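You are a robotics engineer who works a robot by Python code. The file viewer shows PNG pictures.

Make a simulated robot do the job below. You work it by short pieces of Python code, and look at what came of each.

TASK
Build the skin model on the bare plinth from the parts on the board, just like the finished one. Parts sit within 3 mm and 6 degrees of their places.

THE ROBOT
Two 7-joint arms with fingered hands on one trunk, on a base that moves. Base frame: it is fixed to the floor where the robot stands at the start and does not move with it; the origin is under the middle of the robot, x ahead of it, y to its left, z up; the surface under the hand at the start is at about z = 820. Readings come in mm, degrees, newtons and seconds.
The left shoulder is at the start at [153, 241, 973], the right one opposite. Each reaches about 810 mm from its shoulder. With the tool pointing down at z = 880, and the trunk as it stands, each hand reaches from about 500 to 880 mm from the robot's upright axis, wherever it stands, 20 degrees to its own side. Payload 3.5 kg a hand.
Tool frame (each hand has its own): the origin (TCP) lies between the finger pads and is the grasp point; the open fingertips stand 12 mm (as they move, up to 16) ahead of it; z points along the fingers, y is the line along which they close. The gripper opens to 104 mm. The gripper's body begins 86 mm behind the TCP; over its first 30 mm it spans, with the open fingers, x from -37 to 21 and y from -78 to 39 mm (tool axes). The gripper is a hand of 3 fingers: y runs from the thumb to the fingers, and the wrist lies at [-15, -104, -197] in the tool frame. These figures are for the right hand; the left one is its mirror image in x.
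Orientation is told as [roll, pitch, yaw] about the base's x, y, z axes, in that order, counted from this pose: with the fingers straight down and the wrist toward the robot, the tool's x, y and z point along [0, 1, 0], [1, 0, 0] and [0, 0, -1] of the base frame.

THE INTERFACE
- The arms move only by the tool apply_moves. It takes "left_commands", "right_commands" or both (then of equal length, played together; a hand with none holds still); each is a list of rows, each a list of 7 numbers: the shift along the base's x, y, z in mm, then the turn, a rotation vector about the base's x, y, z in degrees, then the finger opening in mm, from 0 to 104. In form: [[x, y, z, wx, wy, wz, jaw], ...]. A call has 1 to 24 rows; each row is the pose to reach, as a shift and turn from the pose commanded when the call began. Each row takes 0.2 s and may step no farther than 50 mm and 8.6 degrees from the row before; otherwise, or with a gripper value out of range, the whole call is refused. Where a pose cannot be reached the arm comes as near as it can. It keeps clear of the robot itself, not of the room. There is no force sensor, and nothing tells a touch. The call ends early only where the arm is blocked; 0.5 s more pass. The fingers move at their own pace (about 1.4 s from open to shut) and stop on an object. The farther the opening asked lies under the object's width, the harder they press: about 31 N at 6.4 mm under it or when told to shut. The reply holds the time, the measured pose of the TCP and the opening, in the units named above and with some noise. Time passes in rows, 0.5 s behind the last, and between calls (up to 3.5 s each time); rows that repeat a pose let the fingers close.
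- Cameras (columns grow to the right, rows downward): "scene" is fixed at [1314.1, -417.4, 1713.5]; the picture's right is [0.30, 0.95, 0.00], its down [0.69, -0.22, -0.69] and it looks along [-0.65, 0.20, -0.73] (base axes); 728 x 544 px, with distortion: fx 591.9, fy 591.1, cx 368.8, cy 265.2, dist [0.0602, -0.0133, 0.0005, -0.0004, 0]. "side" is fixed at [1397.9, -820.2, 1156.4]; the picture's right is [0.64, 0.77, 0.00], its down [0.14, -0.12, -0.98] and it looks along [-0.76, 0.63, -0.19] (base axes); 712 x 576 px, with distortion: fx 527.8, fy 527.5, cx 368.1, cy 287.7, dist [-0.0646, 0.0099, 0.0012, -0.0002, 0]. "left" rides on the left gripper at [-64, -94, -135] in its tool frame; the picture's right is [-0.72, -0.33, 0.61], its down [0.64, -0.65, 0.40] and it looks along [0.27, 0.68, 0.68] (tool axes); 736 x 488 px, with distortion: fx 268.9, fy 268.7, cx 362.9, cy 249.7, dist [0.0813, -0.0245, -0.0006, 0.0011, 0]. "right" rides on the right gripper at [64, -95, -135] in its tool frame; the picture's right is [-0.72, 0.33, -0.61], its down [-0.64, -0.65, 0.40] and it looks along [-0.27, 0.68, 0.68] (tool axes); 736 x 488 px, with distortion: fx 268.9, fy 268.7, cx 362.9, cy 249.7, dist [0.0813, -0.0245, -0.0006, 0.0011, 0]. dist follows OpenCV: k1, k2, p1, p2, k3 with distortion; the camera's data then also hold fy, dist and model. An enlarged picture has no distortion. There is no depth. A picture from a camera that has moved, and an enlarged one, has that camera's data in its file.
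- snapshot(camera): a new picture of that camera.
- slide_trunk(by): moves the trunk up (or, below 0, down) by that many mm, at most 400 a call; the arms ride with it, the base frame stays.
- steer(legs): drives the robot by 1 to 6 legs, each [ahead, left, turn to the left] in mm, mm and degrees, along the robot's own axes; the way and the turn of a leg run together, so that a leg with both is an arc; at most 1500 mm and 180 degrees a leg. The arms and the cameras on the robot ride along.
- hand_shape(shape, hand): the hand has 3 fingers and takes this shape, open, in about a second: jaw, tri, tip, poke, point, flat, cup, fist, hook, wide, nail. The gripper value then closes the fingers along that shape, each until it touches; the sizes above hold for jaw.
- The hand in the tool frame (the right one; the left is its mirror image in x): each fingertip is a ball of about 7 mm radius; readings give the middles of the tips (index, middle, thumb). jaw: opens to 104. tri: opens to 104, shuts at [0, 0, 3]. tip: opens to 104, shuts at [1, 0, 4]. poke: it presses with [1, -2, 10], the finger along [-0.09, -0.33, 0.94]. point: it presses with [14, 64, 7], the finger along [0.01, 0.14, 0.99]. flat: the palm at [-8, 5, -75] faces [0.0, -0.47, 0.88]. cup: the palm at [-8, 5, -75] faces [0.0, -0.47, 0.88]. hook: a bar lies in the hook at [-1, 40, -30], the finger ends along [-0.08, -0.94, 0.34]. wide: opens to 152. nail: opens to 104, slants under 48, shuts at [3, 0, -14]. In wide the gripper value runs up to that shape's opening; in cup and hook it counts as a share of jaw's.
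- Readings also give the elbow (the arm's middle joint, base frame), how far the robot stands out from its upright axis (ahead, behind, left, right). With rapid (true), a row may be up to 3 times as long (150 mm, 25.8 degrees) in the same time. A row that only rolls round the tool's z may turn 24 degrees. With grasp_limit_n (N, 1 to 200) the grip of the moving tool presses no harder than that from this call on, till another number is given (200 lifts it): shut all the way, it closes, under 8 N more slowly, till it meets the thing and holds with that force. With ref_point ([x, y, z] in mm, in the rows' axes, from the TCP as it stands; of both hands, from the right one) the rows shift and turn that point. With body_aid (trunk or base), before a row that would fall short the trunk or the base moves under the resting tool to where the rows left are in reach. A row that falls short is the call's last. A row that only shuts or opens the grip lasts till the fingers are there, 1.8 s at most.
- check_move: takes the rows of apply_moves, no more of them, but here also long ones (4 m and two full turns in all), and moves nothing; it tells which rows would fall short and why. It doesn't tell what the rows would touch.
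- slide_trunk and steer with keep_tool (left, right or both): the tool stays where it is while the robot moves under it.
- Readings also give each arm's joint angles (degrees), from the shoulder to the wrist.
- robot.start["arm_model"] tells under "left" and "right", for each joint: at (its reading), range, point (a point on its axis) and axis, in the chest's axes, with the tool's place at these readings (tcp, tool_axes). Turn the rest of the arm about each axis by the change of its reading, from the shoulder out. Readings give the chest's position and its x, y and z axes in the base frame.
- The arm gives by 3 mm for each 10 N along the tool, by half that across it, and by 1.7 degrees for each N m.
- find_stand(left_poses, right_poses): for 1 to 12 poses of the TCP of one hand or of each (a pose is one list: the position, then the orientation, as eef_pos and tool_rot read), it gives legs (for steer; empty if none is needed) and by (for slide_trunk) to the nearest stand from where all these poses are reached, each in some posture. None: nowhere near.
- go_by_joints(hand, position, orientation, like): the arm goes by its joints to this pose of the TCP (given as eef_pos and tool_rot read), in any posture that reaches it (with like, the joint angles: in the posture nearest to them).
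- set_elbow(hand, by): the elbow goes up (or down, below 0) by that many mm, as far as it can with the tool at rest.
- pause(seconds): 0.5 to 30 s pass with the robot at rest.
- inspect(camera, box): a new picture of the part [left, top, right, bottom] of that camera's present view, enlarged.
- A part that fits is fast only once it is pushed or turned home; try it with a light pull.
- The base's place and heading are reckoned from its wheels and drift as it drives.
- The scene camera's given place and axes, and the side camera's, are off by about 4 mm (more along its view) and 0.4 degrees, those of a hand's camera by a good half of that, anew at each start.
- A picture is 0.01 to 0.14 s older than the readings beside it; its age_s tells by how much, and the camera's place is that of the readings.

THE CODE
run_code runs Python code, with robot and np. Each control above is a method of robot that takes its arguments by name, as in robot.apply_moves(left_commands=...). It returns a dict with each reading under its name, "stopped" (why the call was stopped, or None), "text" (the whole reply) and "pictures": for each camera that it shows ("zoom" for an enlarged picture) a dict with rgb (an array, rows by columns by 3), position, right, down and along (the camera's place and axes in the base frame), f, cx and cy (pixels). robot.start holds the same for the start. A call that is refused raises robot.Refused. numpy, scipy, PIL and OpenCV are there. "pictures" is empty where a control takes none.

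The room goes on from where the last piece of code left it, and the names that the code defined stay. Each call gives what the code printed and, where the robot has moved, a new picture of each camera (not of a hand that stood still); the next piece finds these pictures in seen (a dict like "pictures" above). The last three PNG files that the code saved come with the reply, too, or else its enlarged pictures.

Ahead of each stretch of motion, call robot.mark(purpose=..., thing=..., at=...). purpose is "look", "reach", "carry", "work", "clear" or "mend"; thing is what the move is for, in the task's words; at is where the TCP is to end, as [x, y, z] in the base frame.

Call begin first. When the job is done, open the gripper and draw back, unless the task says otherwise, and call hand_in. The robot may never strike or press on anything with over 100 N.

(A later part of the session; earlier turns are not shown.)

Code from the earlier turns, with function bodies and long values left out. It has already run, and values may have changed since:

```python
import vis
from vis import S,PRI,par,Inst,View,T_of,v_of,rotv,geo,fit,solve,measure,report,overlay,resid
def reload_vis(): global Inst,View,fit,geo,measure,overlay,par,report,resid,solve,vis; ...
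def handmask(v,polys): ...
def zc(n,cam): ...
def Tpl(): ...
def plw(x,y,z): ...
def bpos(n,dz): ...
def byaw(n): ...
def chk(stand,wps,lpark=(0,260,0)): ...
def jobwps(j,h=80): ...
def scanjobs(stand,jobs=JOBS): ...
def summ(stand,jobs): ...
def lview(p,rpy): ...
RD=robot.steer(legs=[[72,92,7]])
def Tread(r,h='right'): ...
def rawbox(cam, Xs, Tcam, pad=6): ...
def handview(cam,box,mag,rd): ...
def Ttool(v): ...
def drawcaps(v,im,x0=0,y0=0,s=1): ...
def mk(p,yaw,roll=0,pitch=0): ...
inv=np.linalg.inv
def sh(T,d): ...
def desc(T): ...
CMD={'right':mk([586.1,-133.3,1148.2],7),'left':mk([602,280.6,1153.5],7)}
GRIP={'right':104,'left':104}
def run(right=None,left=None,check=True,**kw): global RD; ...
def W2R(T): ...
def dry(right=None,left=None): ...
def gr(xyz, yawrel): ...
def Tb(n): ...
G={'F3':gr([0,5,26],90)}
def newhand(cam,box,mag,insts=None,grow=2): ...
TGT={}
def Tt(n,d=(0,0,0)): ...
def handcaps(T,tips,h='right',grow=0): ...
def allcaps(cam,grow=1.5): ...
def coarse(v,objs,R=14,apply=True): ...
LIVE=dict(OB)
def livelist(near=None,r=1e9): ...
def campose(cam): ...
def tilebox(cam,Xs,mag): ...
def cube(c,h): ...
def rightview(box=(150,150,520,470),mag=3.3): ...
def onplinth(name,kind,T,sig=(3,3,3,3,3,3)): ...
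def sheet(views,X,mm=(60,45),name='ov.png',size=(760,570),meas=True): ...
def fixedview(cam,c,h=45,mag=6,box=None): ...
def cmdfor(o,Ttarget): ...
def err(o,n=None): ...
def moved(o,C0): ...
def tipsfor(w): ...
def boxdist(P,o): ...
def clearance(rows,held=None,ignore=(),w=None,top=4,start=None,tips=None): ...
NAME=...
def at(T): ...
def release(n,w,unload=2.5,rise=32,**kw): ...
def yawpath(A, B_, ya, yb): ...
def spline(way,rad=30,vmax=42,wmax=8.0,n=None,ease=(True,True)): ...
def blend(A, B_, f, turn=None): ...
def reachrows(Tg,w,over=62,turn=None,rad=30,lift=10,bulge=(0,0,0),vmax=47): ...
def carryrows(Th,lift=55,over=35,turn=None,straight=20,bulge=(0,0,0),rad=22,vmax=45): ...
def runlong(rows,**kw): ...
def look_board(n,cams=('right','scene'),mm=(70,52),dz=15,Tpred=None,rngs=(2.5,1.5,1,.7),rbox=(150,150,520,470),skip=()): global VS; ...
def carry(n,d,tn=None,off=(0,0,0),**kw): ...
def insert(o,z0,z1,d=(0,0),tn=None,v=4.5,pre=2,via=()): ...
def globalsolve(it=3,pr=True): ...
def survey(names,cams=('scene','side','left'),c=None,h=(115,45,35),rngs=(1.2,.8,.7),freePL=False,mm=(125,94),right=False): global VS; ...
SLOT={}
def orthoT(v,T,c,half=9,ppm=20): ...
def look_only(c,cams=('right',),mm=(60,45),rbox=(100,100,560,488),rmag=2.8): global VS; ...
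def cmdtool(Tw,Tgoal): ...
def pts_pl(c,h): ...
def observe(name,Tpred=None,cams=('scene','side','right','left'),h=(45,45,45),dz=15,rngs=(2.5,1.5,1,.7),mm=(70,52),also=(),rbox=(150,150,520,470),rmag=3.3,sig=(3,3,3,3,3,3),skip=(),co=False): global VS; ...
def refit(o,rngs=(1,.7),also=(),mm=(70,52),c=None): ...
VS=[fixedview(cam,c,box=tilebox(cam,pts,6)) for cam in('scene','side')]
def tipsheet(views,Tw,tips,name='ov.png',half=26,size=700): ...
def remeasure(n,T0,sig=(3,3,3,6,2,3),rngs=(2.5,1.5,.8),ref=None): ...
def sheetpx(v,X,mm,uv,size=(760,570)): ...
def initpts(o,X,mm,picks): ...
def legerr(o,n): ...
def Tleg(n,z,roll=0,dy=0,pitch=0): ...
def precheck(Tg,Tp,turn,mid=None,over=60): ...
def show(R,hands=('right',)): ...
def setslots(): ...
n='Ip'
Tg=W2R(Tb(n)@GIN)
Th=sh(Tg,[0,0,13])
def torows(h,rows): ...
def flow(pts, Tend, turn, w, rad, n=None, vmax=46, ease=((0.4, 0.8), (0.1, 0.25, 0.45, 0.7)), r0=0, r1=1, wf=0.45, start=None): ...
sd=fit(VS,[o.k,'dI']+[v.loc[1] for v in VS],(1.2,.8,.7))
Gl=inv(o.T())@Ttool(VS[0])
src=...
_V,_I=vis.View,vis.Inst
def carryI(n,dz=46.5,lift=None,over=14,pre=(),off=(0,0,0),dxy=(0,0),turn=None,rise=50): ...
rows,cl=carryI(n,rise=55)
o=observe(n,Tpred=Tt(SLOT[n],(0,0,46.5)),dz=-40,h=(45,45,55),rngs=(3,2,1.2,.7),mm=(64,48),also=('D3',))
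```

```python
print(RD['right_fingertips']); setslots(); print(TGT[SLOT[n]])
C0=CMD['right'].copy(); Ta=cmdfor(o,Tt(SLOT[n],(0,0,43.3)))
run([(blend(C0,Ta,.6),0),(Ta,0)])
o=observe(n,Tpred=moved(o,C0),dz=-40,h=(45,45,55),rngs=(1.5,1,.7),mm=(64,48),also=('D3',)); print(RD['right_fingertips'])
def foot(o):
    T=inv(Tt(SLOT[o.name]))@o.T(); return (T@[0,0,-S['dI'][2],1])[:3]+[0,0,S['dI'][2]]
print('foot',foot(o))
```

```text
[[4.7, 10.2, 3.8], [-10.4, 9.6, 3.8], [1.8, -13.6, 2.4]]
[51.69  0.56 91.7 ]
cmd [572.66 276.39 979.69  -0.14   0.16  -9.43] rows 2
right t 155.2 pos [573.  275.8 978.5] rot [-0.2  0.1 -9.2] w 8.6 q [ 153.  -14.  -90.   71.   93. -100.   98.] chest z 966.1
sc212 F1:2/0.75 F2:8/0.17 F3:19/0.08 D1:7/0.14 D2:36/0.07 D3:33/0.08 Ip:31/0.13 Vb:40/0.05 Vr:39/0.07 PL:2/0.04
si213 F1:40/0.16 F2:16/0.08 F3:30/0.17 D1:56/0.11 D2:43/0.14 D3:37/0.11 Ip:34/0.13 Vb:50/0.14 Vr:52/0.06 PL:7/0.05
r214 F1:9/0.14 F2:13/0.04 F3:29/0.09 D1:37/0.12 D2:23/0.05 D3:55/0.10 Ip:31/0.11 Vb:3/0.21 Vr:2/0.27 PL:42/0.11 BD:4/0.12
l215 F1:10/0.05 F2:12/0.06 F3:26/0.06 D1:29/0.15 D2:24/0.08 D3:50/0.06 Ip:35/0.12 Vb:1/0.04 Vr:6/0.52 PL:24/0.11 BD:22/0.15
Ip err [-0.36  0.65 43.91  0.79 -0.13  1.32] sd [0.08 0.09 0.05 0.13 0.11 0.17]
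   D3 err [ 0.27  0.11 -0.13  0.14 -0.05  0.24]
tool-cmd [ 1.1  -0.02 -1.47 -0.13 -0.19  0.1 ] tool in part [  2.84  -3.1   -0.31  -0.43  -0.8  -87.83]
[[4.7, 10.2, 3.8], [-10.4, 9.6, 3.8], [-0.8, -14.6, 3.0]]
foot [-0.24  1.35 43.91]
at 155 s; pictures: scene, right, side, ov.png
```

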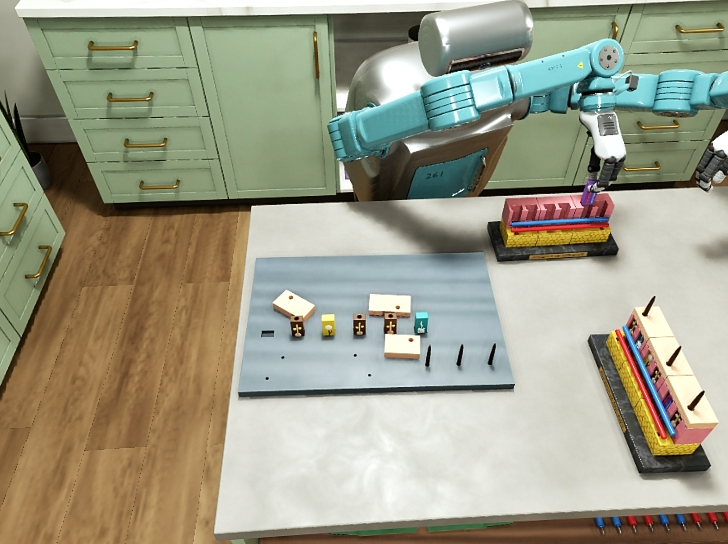

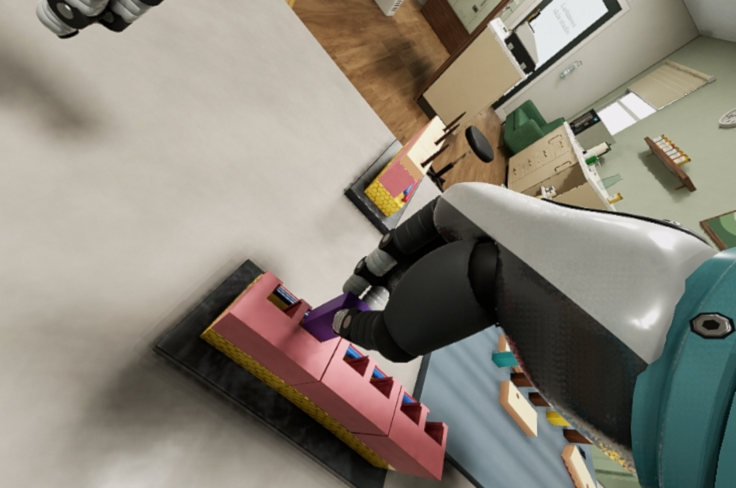

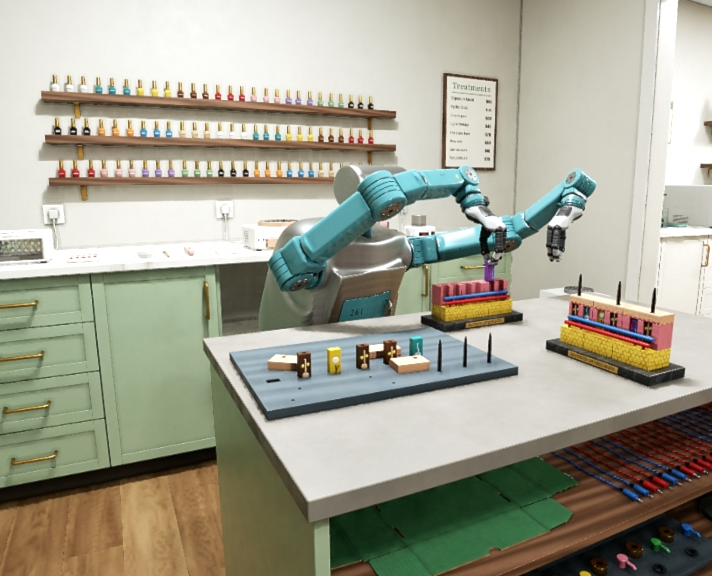

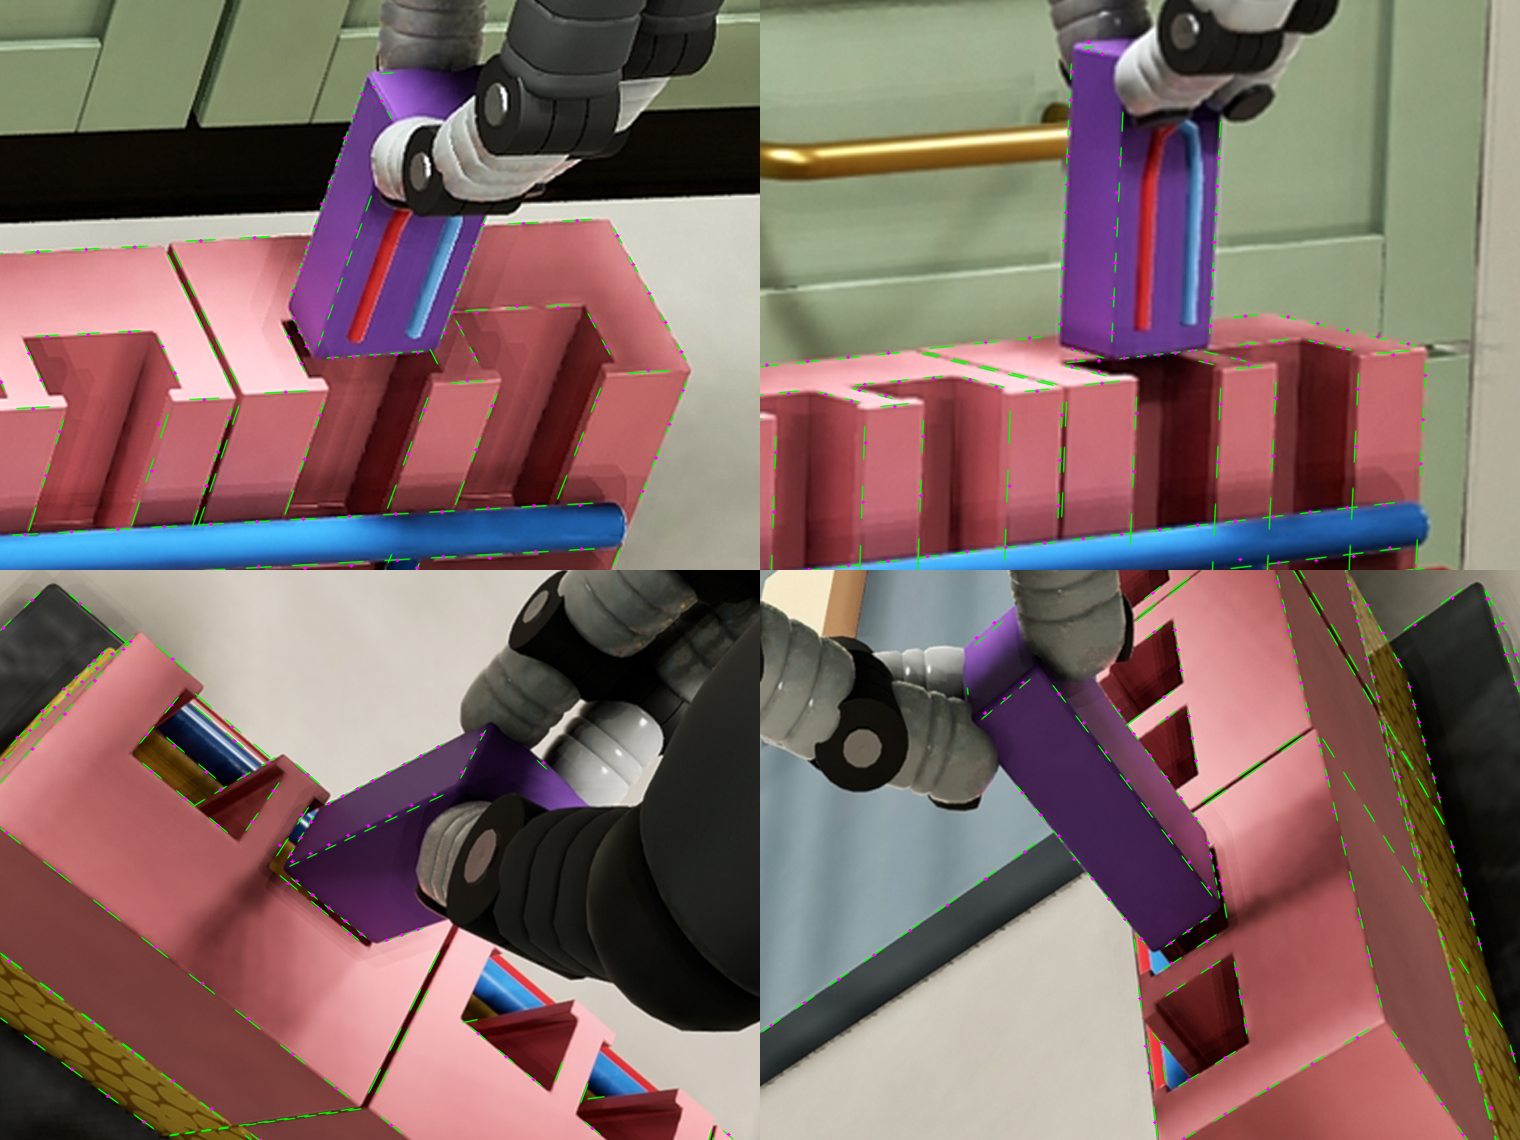

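```python
C0=CMD['right'].copy(); Ta=cmdfor(o,Tt(SLOT[n],(0,0.0,43.0))); Tz=cmdfor(o,Tt(SLOT[n],(0,0.0,37.3)))
run([(Ta,0),(blend(Ta,Tz,.25),0),(blend(Ta,Tz,.62),0),(Tz,0)])
o=observe(n,Tpred=moved(o,C0),dz=-35,h=(45,45,55),rngs=(2,1.2,.7),mm=(64,48),also=('D3',)); print(RD['right_fingertips']); print('foot',foot(o))
```

```text
cmd [573.4  276.54 973.11  -0.31  -0.62 -10.75] rows 4
right t 156.4 pos [574.4 275.6 972.8] rot [ -0.2  -0.4 -10.7] w 8.6 q [ 152.  -14.  -90.   71.   93. -101.  100.] chest z 966.1
sc217 F1:2/0.72 F2:8/0.19 F3:19/0.06 D1:7/0.15 D2:36/0.08 D3:28/0.08 Ip:26/0.15 Vb:40/0.05 Vr:39/0.05 PL:2/0.03
si218 F1:40/0.18 F2:16/0.08 F3:30/0.16 D1:56/0.11 D2:43/0.14 D3:34/0.13 Ip:24/0.13 Vb:50/0.17 Vr:52/0.07 PL:9/0.06
r219 F1:10/0.14 F2:13/0.06 F3:28/0.15 D1:35/0.11 D2:23/0.04 D3:55/0.08 Ip:20/0.13 Vb:3/0.19 Vr:2/0.28 PL:42/0.09 BD:3/0.20
l220 F1:10/0.09 F2:12/0.05 F3:26/0.06 D1:26/0.17 D2:23/0.08 D3:53/0.07 Ip:23/0.15 Vb:1/0.04 Vr:6/0.54 PL:25/0.09 BD:17/0.22
Ip err [ 0.28 -0.67 37.49  0.61 -0.32  0.06] sd [0.08 0.11 0.08 0.18 0.15 0.2 ]
   D3 err [ 0.31  0.16 -0.14  0.19 -0.09  0.22]
tool-cmd [ 1.93  0.07 -1.16  0.04  0.13 -0.08] tool in part [  2.86  -3.21  -0.19  -0.59  -1.08 -88.07]
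[[4.7, 10.2, 3.8], [-10.4, 9.6, 3.8], [-0.8, -14.6, 3.0]]
foot [ 0.56 -0.12 37.5 ]
at 156 s; pictures: scene, right, side, ov.png
```

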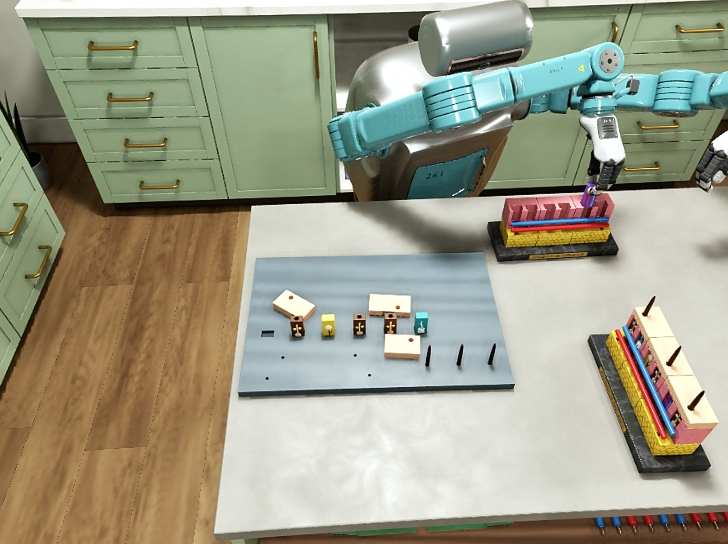

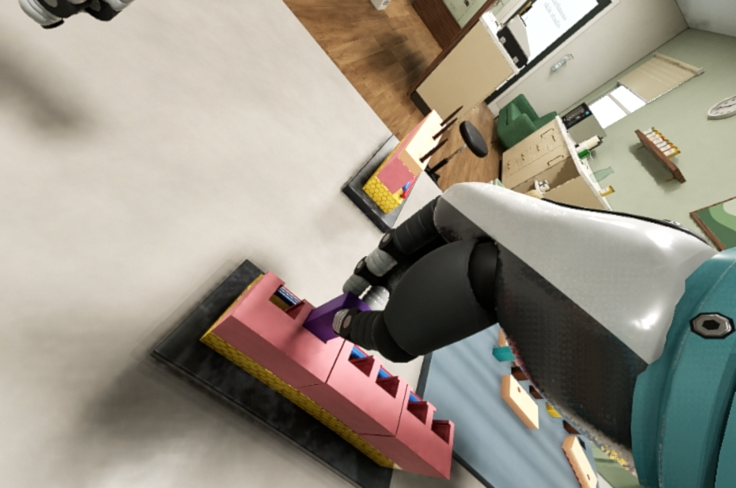

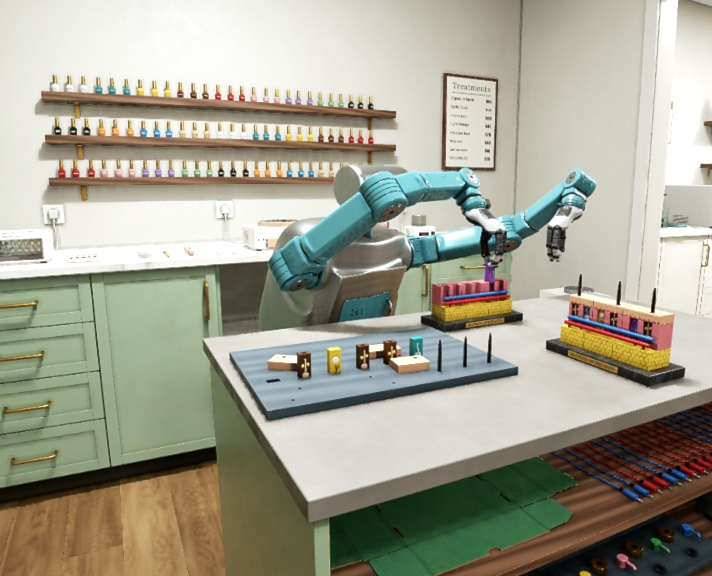

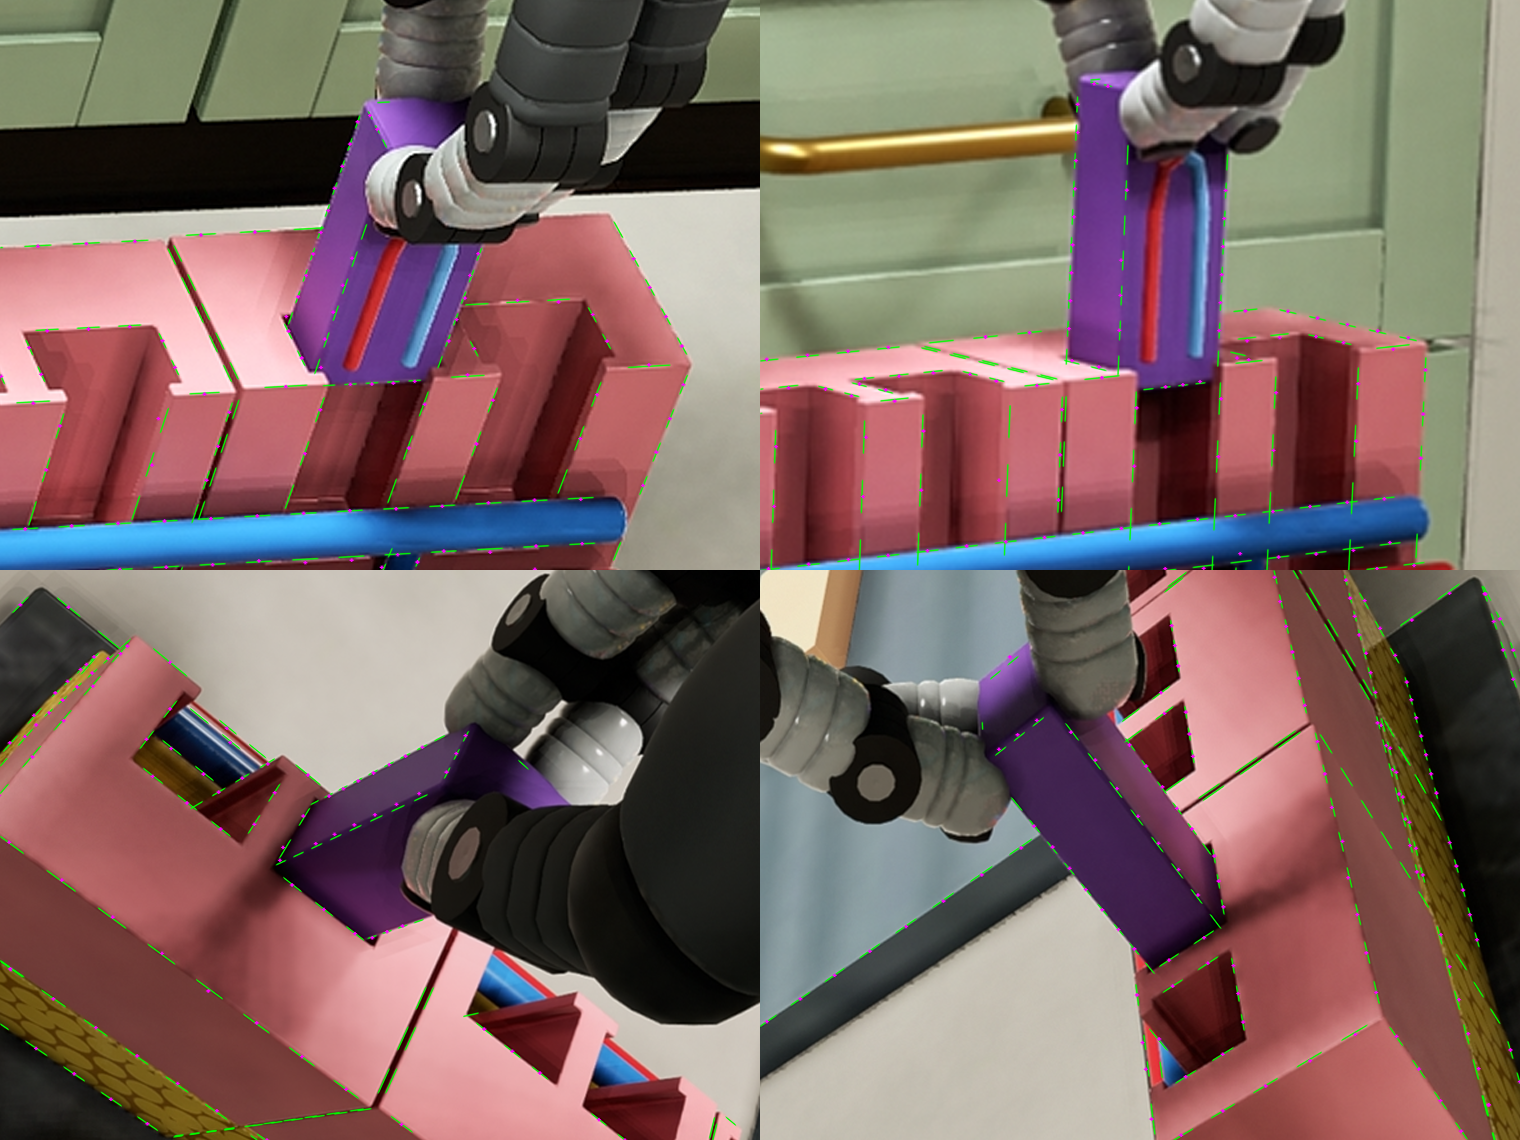

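```python
C0=CMD['right'].copy(); Tz=cmdfor(o,Tt(SLOT[n],(0,-0.1,1.2)))
run(spline([(C0,0),(Tz,0)],vmax=8))
o=observe(n,Tpred=moved(o,C0),dz=-15,h=(45,45,45),rngs=(2,1.2,.7),mm=(64,48),also=('D3',)); print(RD['right_fingertips']); print('foot',foot(o))
```

```text
cmd [572.78 276.38 936.81  -0.65  -1.22 -10.8 ] rows 7
right t 158.1 pos [573.3 276.1 936.5] rot [ -0.8  -1.3 -10.6] w 8.6 q [150. -14. -94.  77.  91. -98. 105.] chest z 967.1
sc222 F1:5/0.32 F2:16/0.10 F3:24/0.07 D1:9/0.27 D2:36/0.07 D3:15/0.06 Ip:6/0.16 Vb:43/0.04 Vr:41/0.07 PL:4/0.07
si223 F1:41/0.18 F2:16/0.11 F3:29/0.16 D1:58/0.11 D2:44/0.16 D3:29/0.19 Ip:5/0.27 Vb:50/0.17 Vr:52/0.08 PL:19/0.23
r224 F1:8/0.24 F2:12/0.08 F3:27/0.16 D1:34/0.10 D2:19/0.06 D3:56/0.09 Ip:4/0.12 Vb:2/0.21 PL:27/0.08 BD:1/0.39
l225 F1:10/0.08 F2:12/0.05 F3:24/0.05 D1:11/0.21 D2:14/0.15 D3:55/0.05 Ip:6/0.08 Vb:2/0.03 Vr:7/0.60 PL:34/0.09 BD:4/0.03
Ip err [-0.59  0.92  2.05 -0.78 -0.76  1.18] sd [0.09 0.17 0.11 1.01 0.59 0.9 ]
   D3 err [ 0.09  0.49 -0.17  0.02 -0.08  0.13]
tool-cmd [ 0.73 -0.14 -0.96 -0.14 -0.17 -0.06] tool in part [  2.91  -3.13  -0.94  -1.5   -0.58 -89.21]
[[5.2, 8.7, 3.7], [-10.7, 9.8, 3.5], [0.2, -15.6, 3.1]]
foot [0.08 0.23 2.06]
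at 158 s; pictures: scene, right, side, ov.png
```

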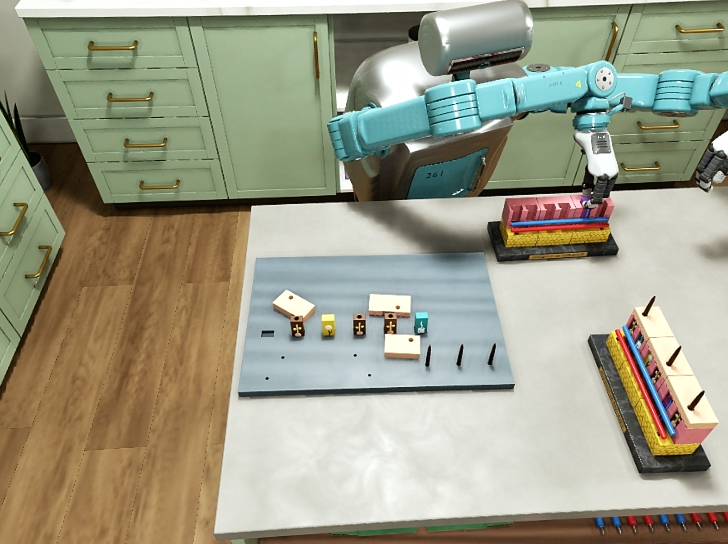

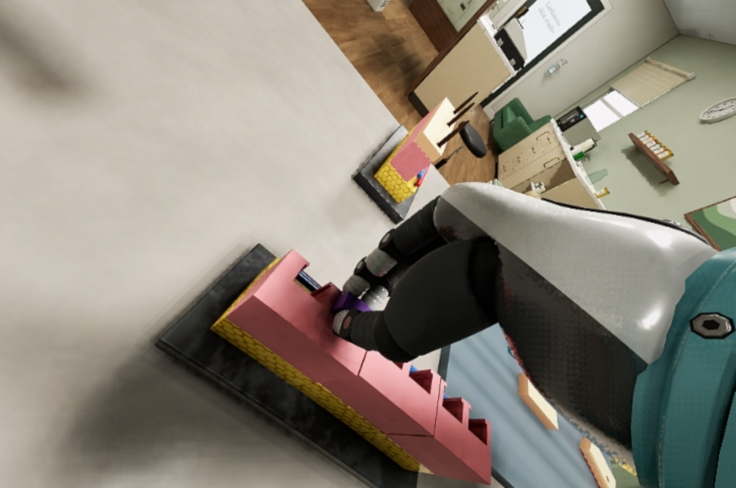

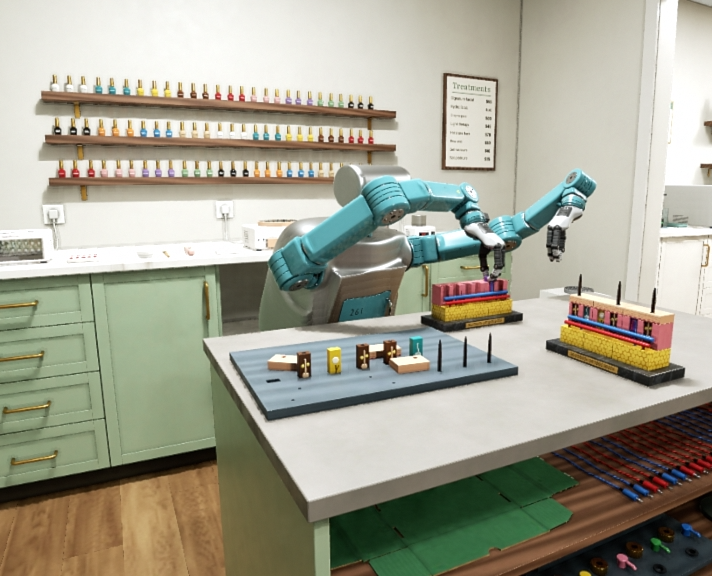

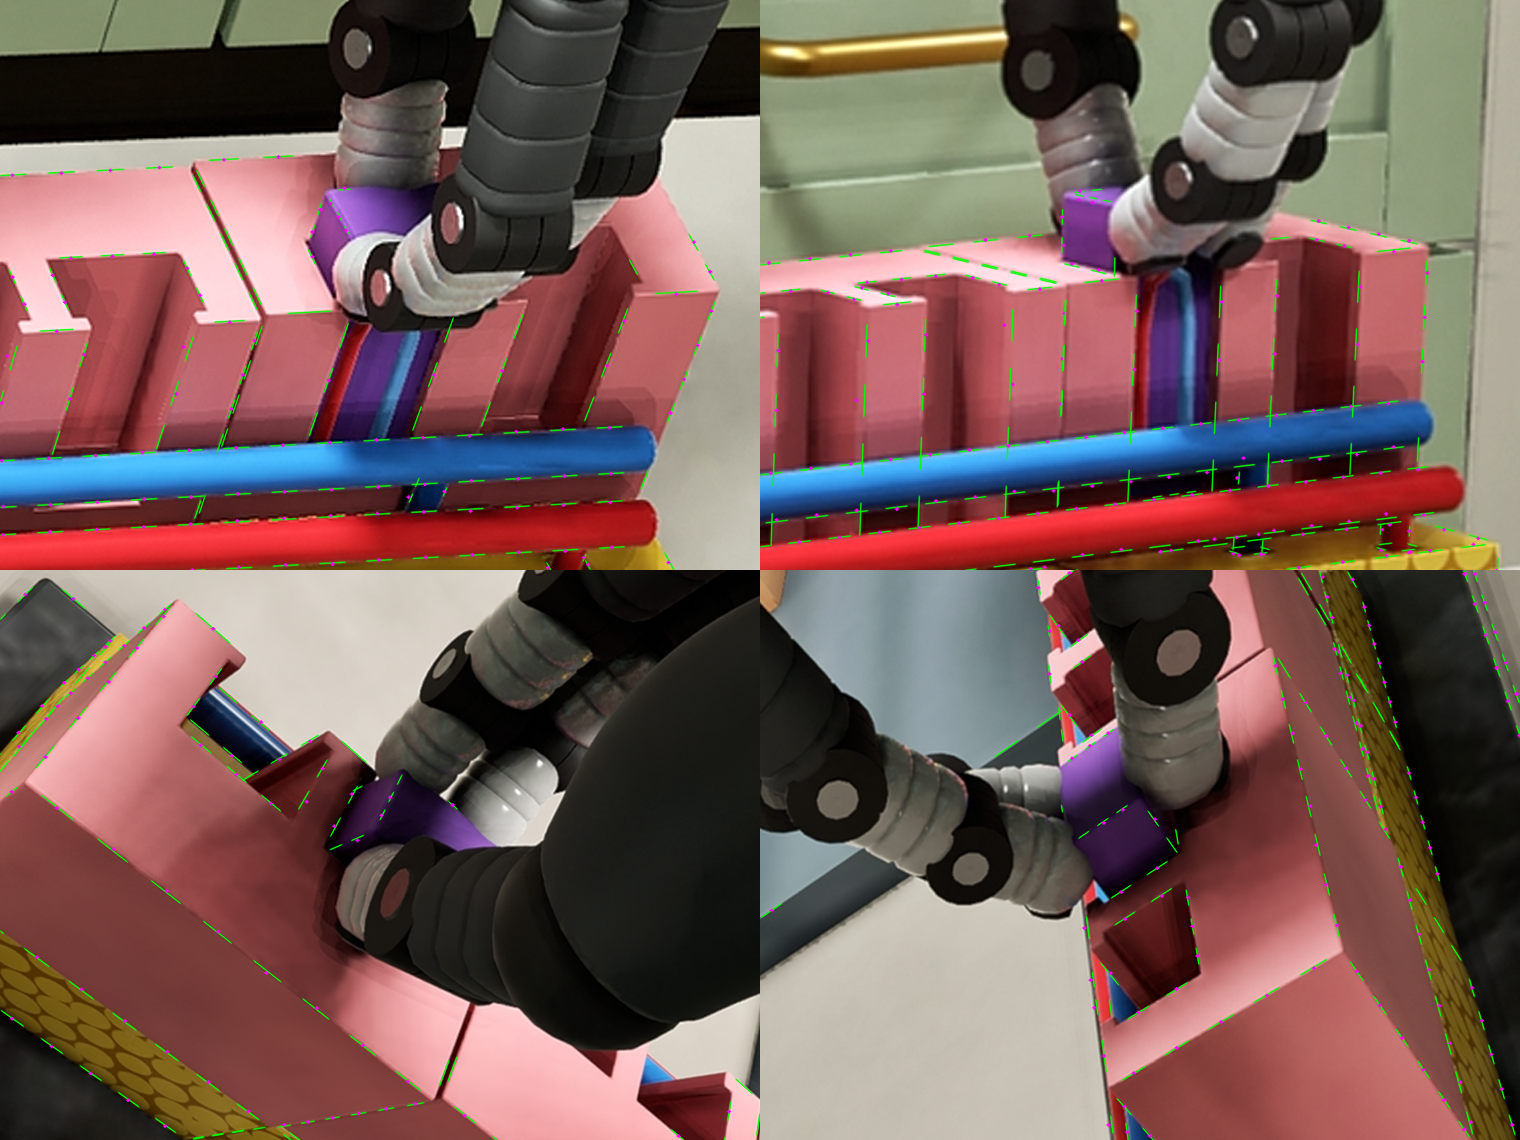

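```python
GIN=gr([2.6,-1.8,-0.2],0)
def nextinsert(prev,n,w=28):
    global Tg,Th
    release(prev,w,unload=0,rise=16)
    Tg=W2R(Tb(n)@GIN); Th=sh(Tg,[0,0,13]); robot.mark(purpose='reach',thing=NAME[n],at=at(Tg))
    C=CMD['right']; u=Th[:3,3]-C[:3,3]; u[2]=0; u/=np.linalg.norm(u)
    rows=flow([C[:3,3]+u*22+[0,0,10],Th[:3,3]+[0,0,22]-u*8],Th,None,w,rad=[20,30],r1=1,vmax=48,ease=((.5,.85),(.1,.3,.6)))
    cl=clearance(rows,top=4)
    if cl[0][1][0]<4: raise RuntimeError('tight')
    run(rows)
def checkplaced(names,c=None,**kw):
    for m in names:
        old=LIVE[m]; x=onplinth(m,old.kind,Tt(SLOT[m]) if m[0] in 'IH' and kw.get('reset',True) else old.T())
    c=np.mean([LIVE[m].T()[:3,3] for m in names],0)-[0,0,15] if c is None else c
    survey(names,c=c,h=kw.get('h',(50,35,35)),mm=kw.get('mm',(64,48)),rngs=kw.get('rngs',(2,1.2,.7)))
LIVE['Ip']=onplinth('Ip','I',Tt('S3L'))
nextinsert('Ip','Ia')
checkplaced(['Ip']); import shutil; shutil.copy('ov.png','ov1.png')
Tw=look_only(Tb('Ia')[:3,3]-[0,0,15],('right','scene')); print(desc(inv(Tb('Ia'))@Tw))
```

```text
cmd [572.78 276.38 952.81  -0.65  -1.22 -10.8 ] rows 3
right t 160.0 pos [572.  275.1 950.8] rot [ -0.9  -1.3 -10.6] w 28.6 q [151. -14. -92.  75.  92. -99. 103.] chest z 967.1
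clearance [('hand-Ia', 8.5, 16), ('hand-Ip', 12.7, 1), ('hand-D3', 19.6, 1), ('hand-D1', 21.0, 3)]
cmd [ 651.85 -342.08  893.25   -0.05    0.13  -15.46] rows 16
right t 163.6 pos [ 651.7 -343.2  893.4] rot [  0.1   0.3 -15.6] w 28.7 q [143.  91. -93. 110.  75. -87.  39.] chest z 967.1
sc229 F1:5/0.36 F2:16/0.10 F3:24/0.12 D1:10/0.23 D2:35/0.05 D3:37/0.03 Ip:17/0.20 Vb:43/0.05 Vr:41/0.07 PL:4/0.05
si230 F1:41/0.22 F2:16/0.13 F3:30/0.15 D1:57/0.12 D2:44/0.16 D3:35/0.20 Ip:17/0.16 Vb:50/0.13 Vr:52/0.06 PL:19/0.22
l231 F1:10/0.10 F2:12/0.20 F3:21/0.05 D1:25/0.10 D2:32/0.09 D3:57/0.10 Ip:19/0.20 Vb:2/0.12 Vr:7/0.55 PL:35/0.03 BD:10/0.10
Ip [ 0.21  0.59 -1.39 -0.96  1.81  0.34]
coarse (array([ 1., -3.]), np.float64(2.601538605084443))
r232 E1:19/0.12 E2:49/0.03 Ia:35/0.11 Iy:40/0.06 Ib:52/0.10 Ic:14/0.09 BD:14/0.03
sc233 E2:12/0.11 Ia:4/0.04 Iy:40/0.10 Ib:25/0.06 BD:14/0.02
noise [ 0.33  0.95 -0.76 -0.1   0.06 -0.02] tool-cmd [ 0.27  0.44  0.17  0.11  0.14 -0.06]
[  3.08  -1.91  12.98   0.11   0.14 -90.06]
at 164 s; pictures: scene, right, side, ov1.png, ov.png
```

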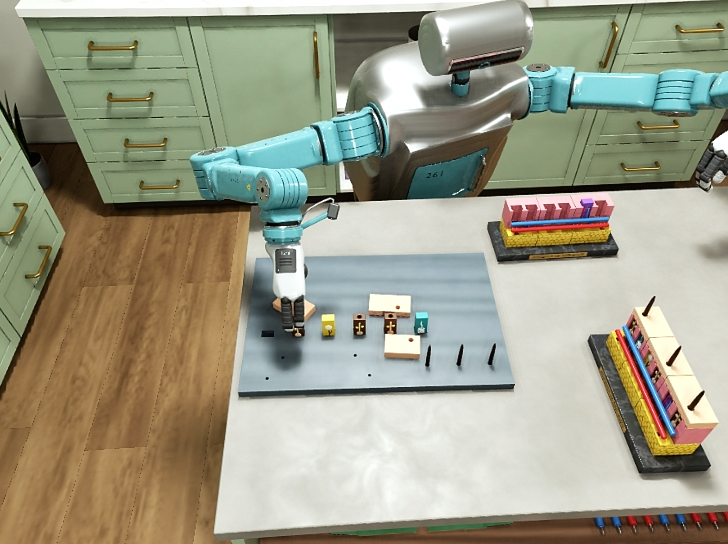

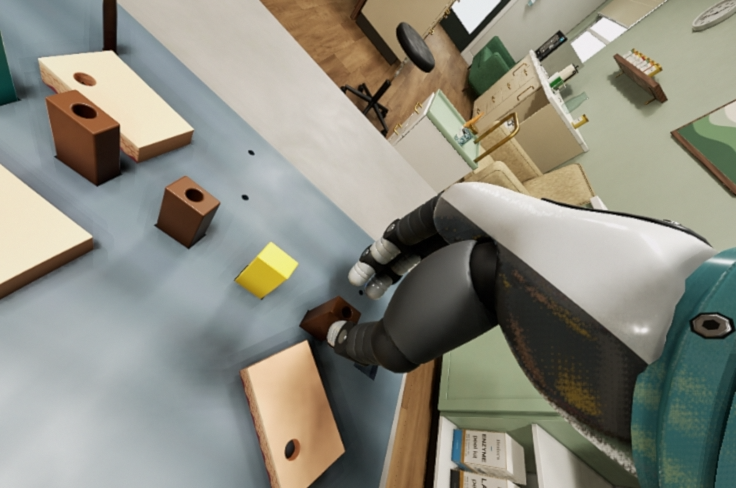

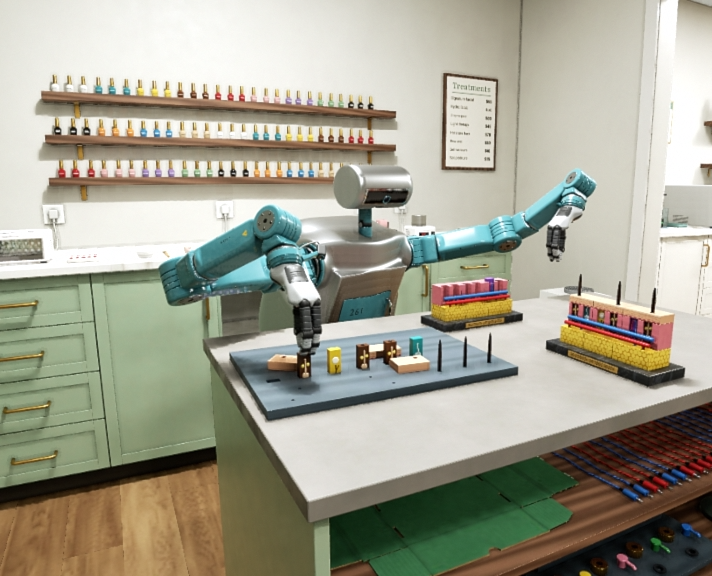

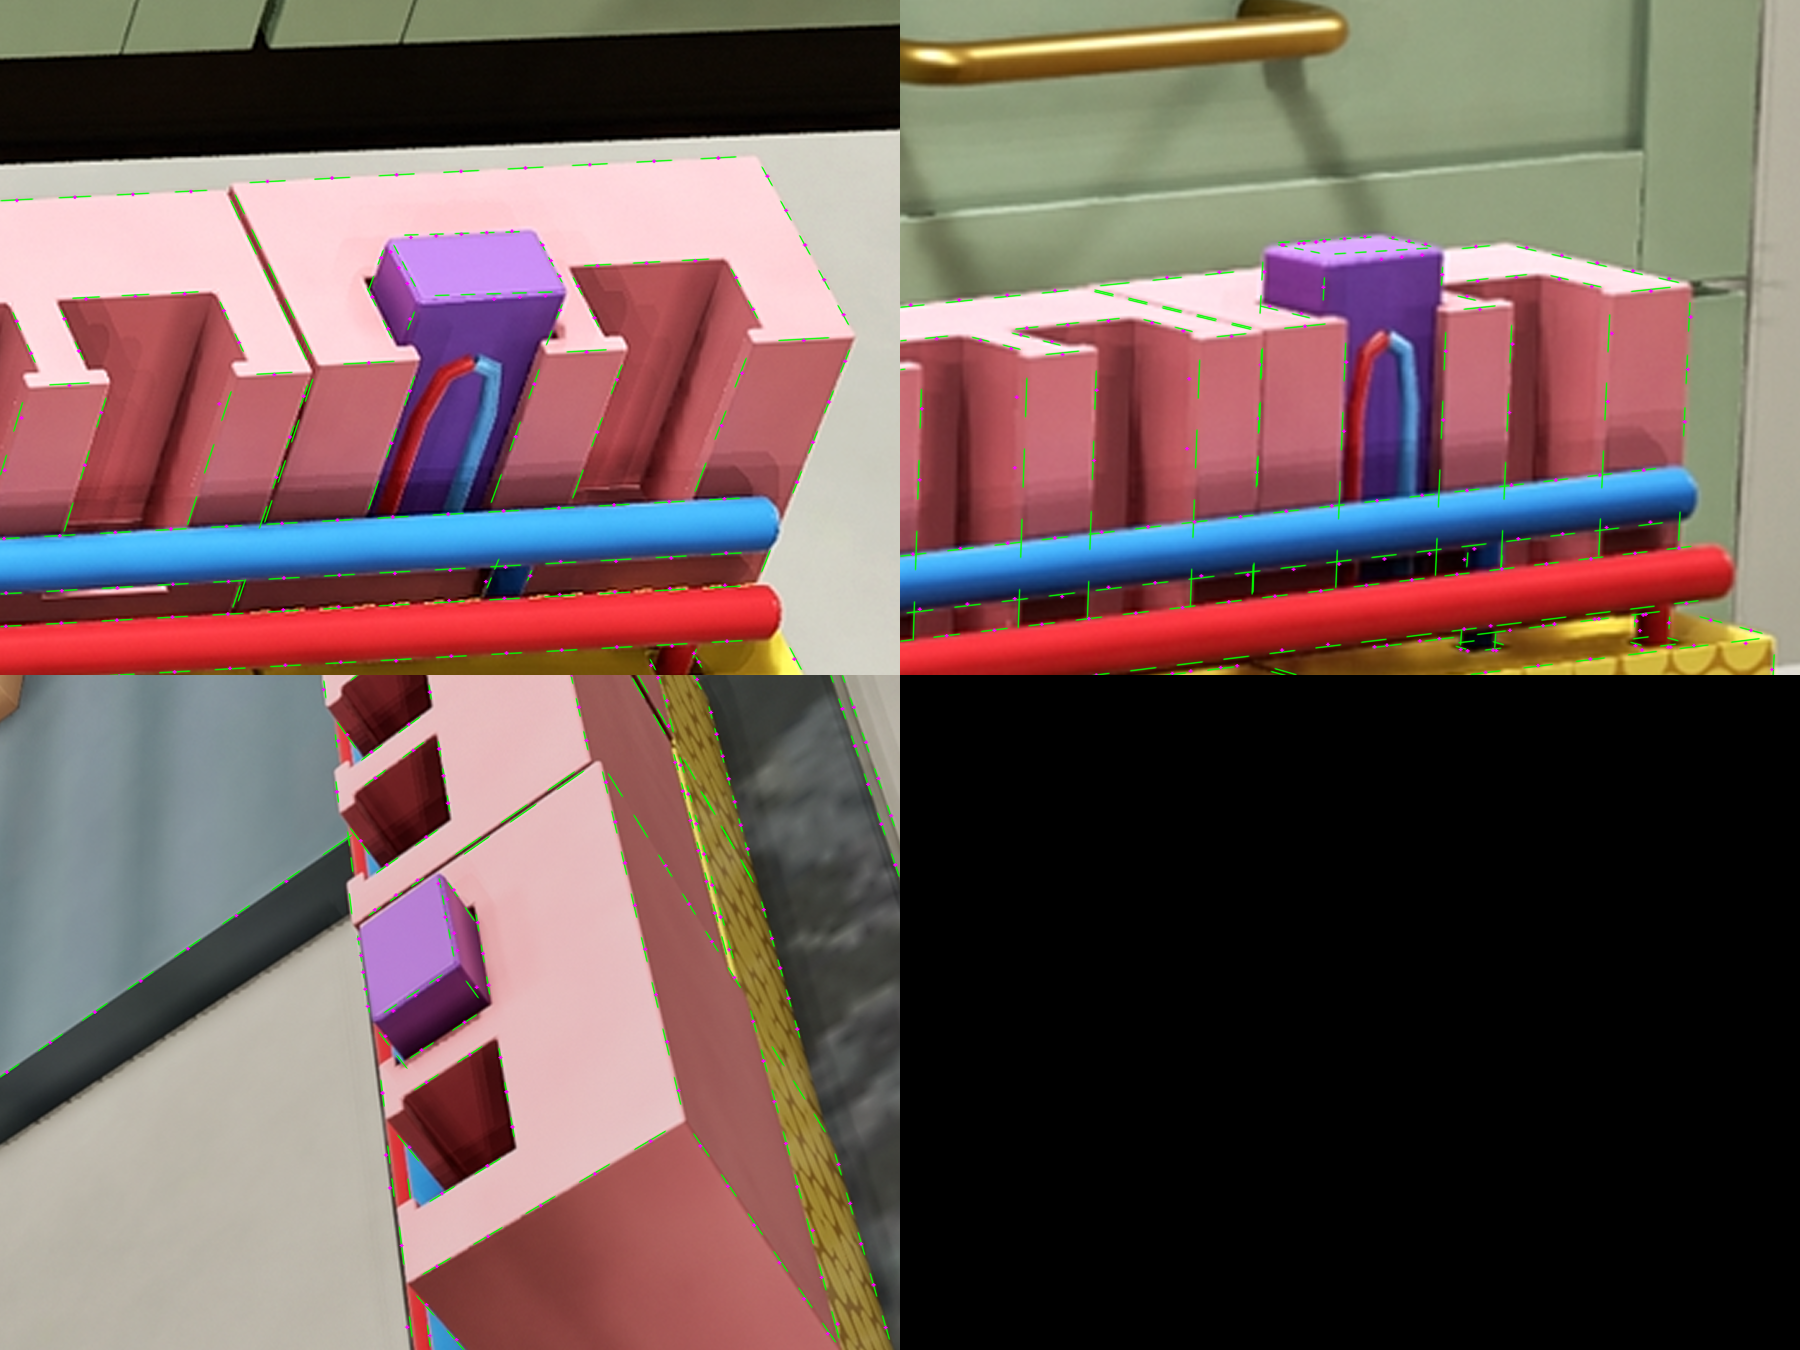

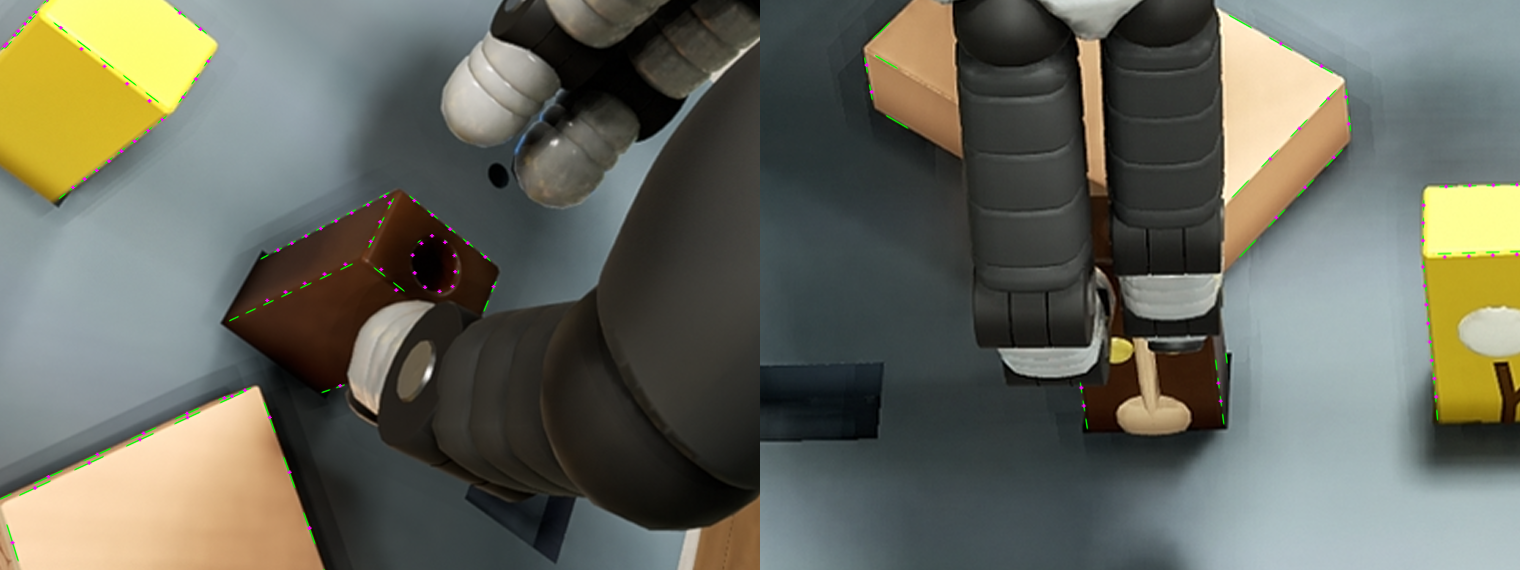

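```python
def setslots():
    W,H,px,pw,yb,yf,ow,fl=S['dD']
    for i in '123':
        T=inv(Tpl())@LIVE['D'+i].T()
        for s,x in (('L',-px),('R',px)):
            p=T@np.array([x,(yb+yf)/2,H,1]); TGT['S'+i+s]=np.array([p[0],p[1],90.3])
setslots(); GIN=gr([2.6,-1.8,0.0],0)
def graspI(n,Tw):
    Tgo=cmdtool(Tw,Tb(n)@GIN); C=CMD['right']; w=GRIP['right']
    run(spline([(C,w),(Tgo,w)],vmax=8,ease=((.6,),(.35,.75)))+[(Tgo,0)],grasp_limit_n=9)
    print(RD['right_fingertips'])
    look_board(n,dz=-15,Tpred=Tb(n),cams=('right','scene','side'),rngs=(1.5,))
    x=remeasure(n,Tb(n)@T_of([0,.7,0,-.8,0,0]),sig=(1.5,1.5,.4,2.5,2,3),rngs=(1.5,1,.7))
    G[n]=inv(x.T())@Ttool(VS[0]); print('G',desc(G[n])); sheet(VS,x.T()[:3,3]-[0,0,15],(56,42))
n='Ia'; graspI(n,Tw)
```

```text
cmd [ 651.58 -342.52  880.28   -0.16   -0.01  -15.39] rows 4
right t 165.8 pos [ 652.8 -342.4  879.6] rot [  0.1   0.3 -15.7] w 10.7 q [141.  92. -94. 111.  74. -85.  39.] chest z 967.1
[[6.1, 10.4, 3.7], [-10.6, 10.7, 4.0], [-0.2, -13.9, 3.3]]
r235 E2:44/0.03 Ia:19/0.29 Iy:40/0.10 Ib:52/0.09 BD:10/0.01
sc236 E2:13/0.11 Ia:2/0.63 Iy:40/0.10 Ib:23/0.06 BD:14/0.01
si237 E2:31/0.19 Ia:14/0.07 Iy:39/0.18 Ib:27/0.12 BD:24/0.09
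Ia moved [-0.16  0.82  0.43  0.44 -0.46 -0.93]
tool-cmd [ 0.53  0.47  0.61  0.2   0.24 -0.18] tool in part [  2.91  -2.81  -0.    -0.36  -0.33 -89.18]
r235 E2:44/0.03 Iy:40/0.08 Ib:52/0.08 BD:10/0.02 Ia:17/0.20
sc236 E2:13/0.11 Iy:40/0.10 Ib:25/0.05 BD:14/0.02 Ia:1/0.02
si237 E2:31/0.18 Iy:39/0.19 Ib:27/0.12 BD:24/0.08 Ia:13/0.10
Ia [-0.3   0.74  0.25  0.33 -0.62 -1.19] [0.25 0.21 0.33 0.42 0.52 0.63]
G [  3.07  -2.74   0.14  -0.54  -0.23 -88.92]
at 166 s; pictures: scene, right, side, ov.png
```

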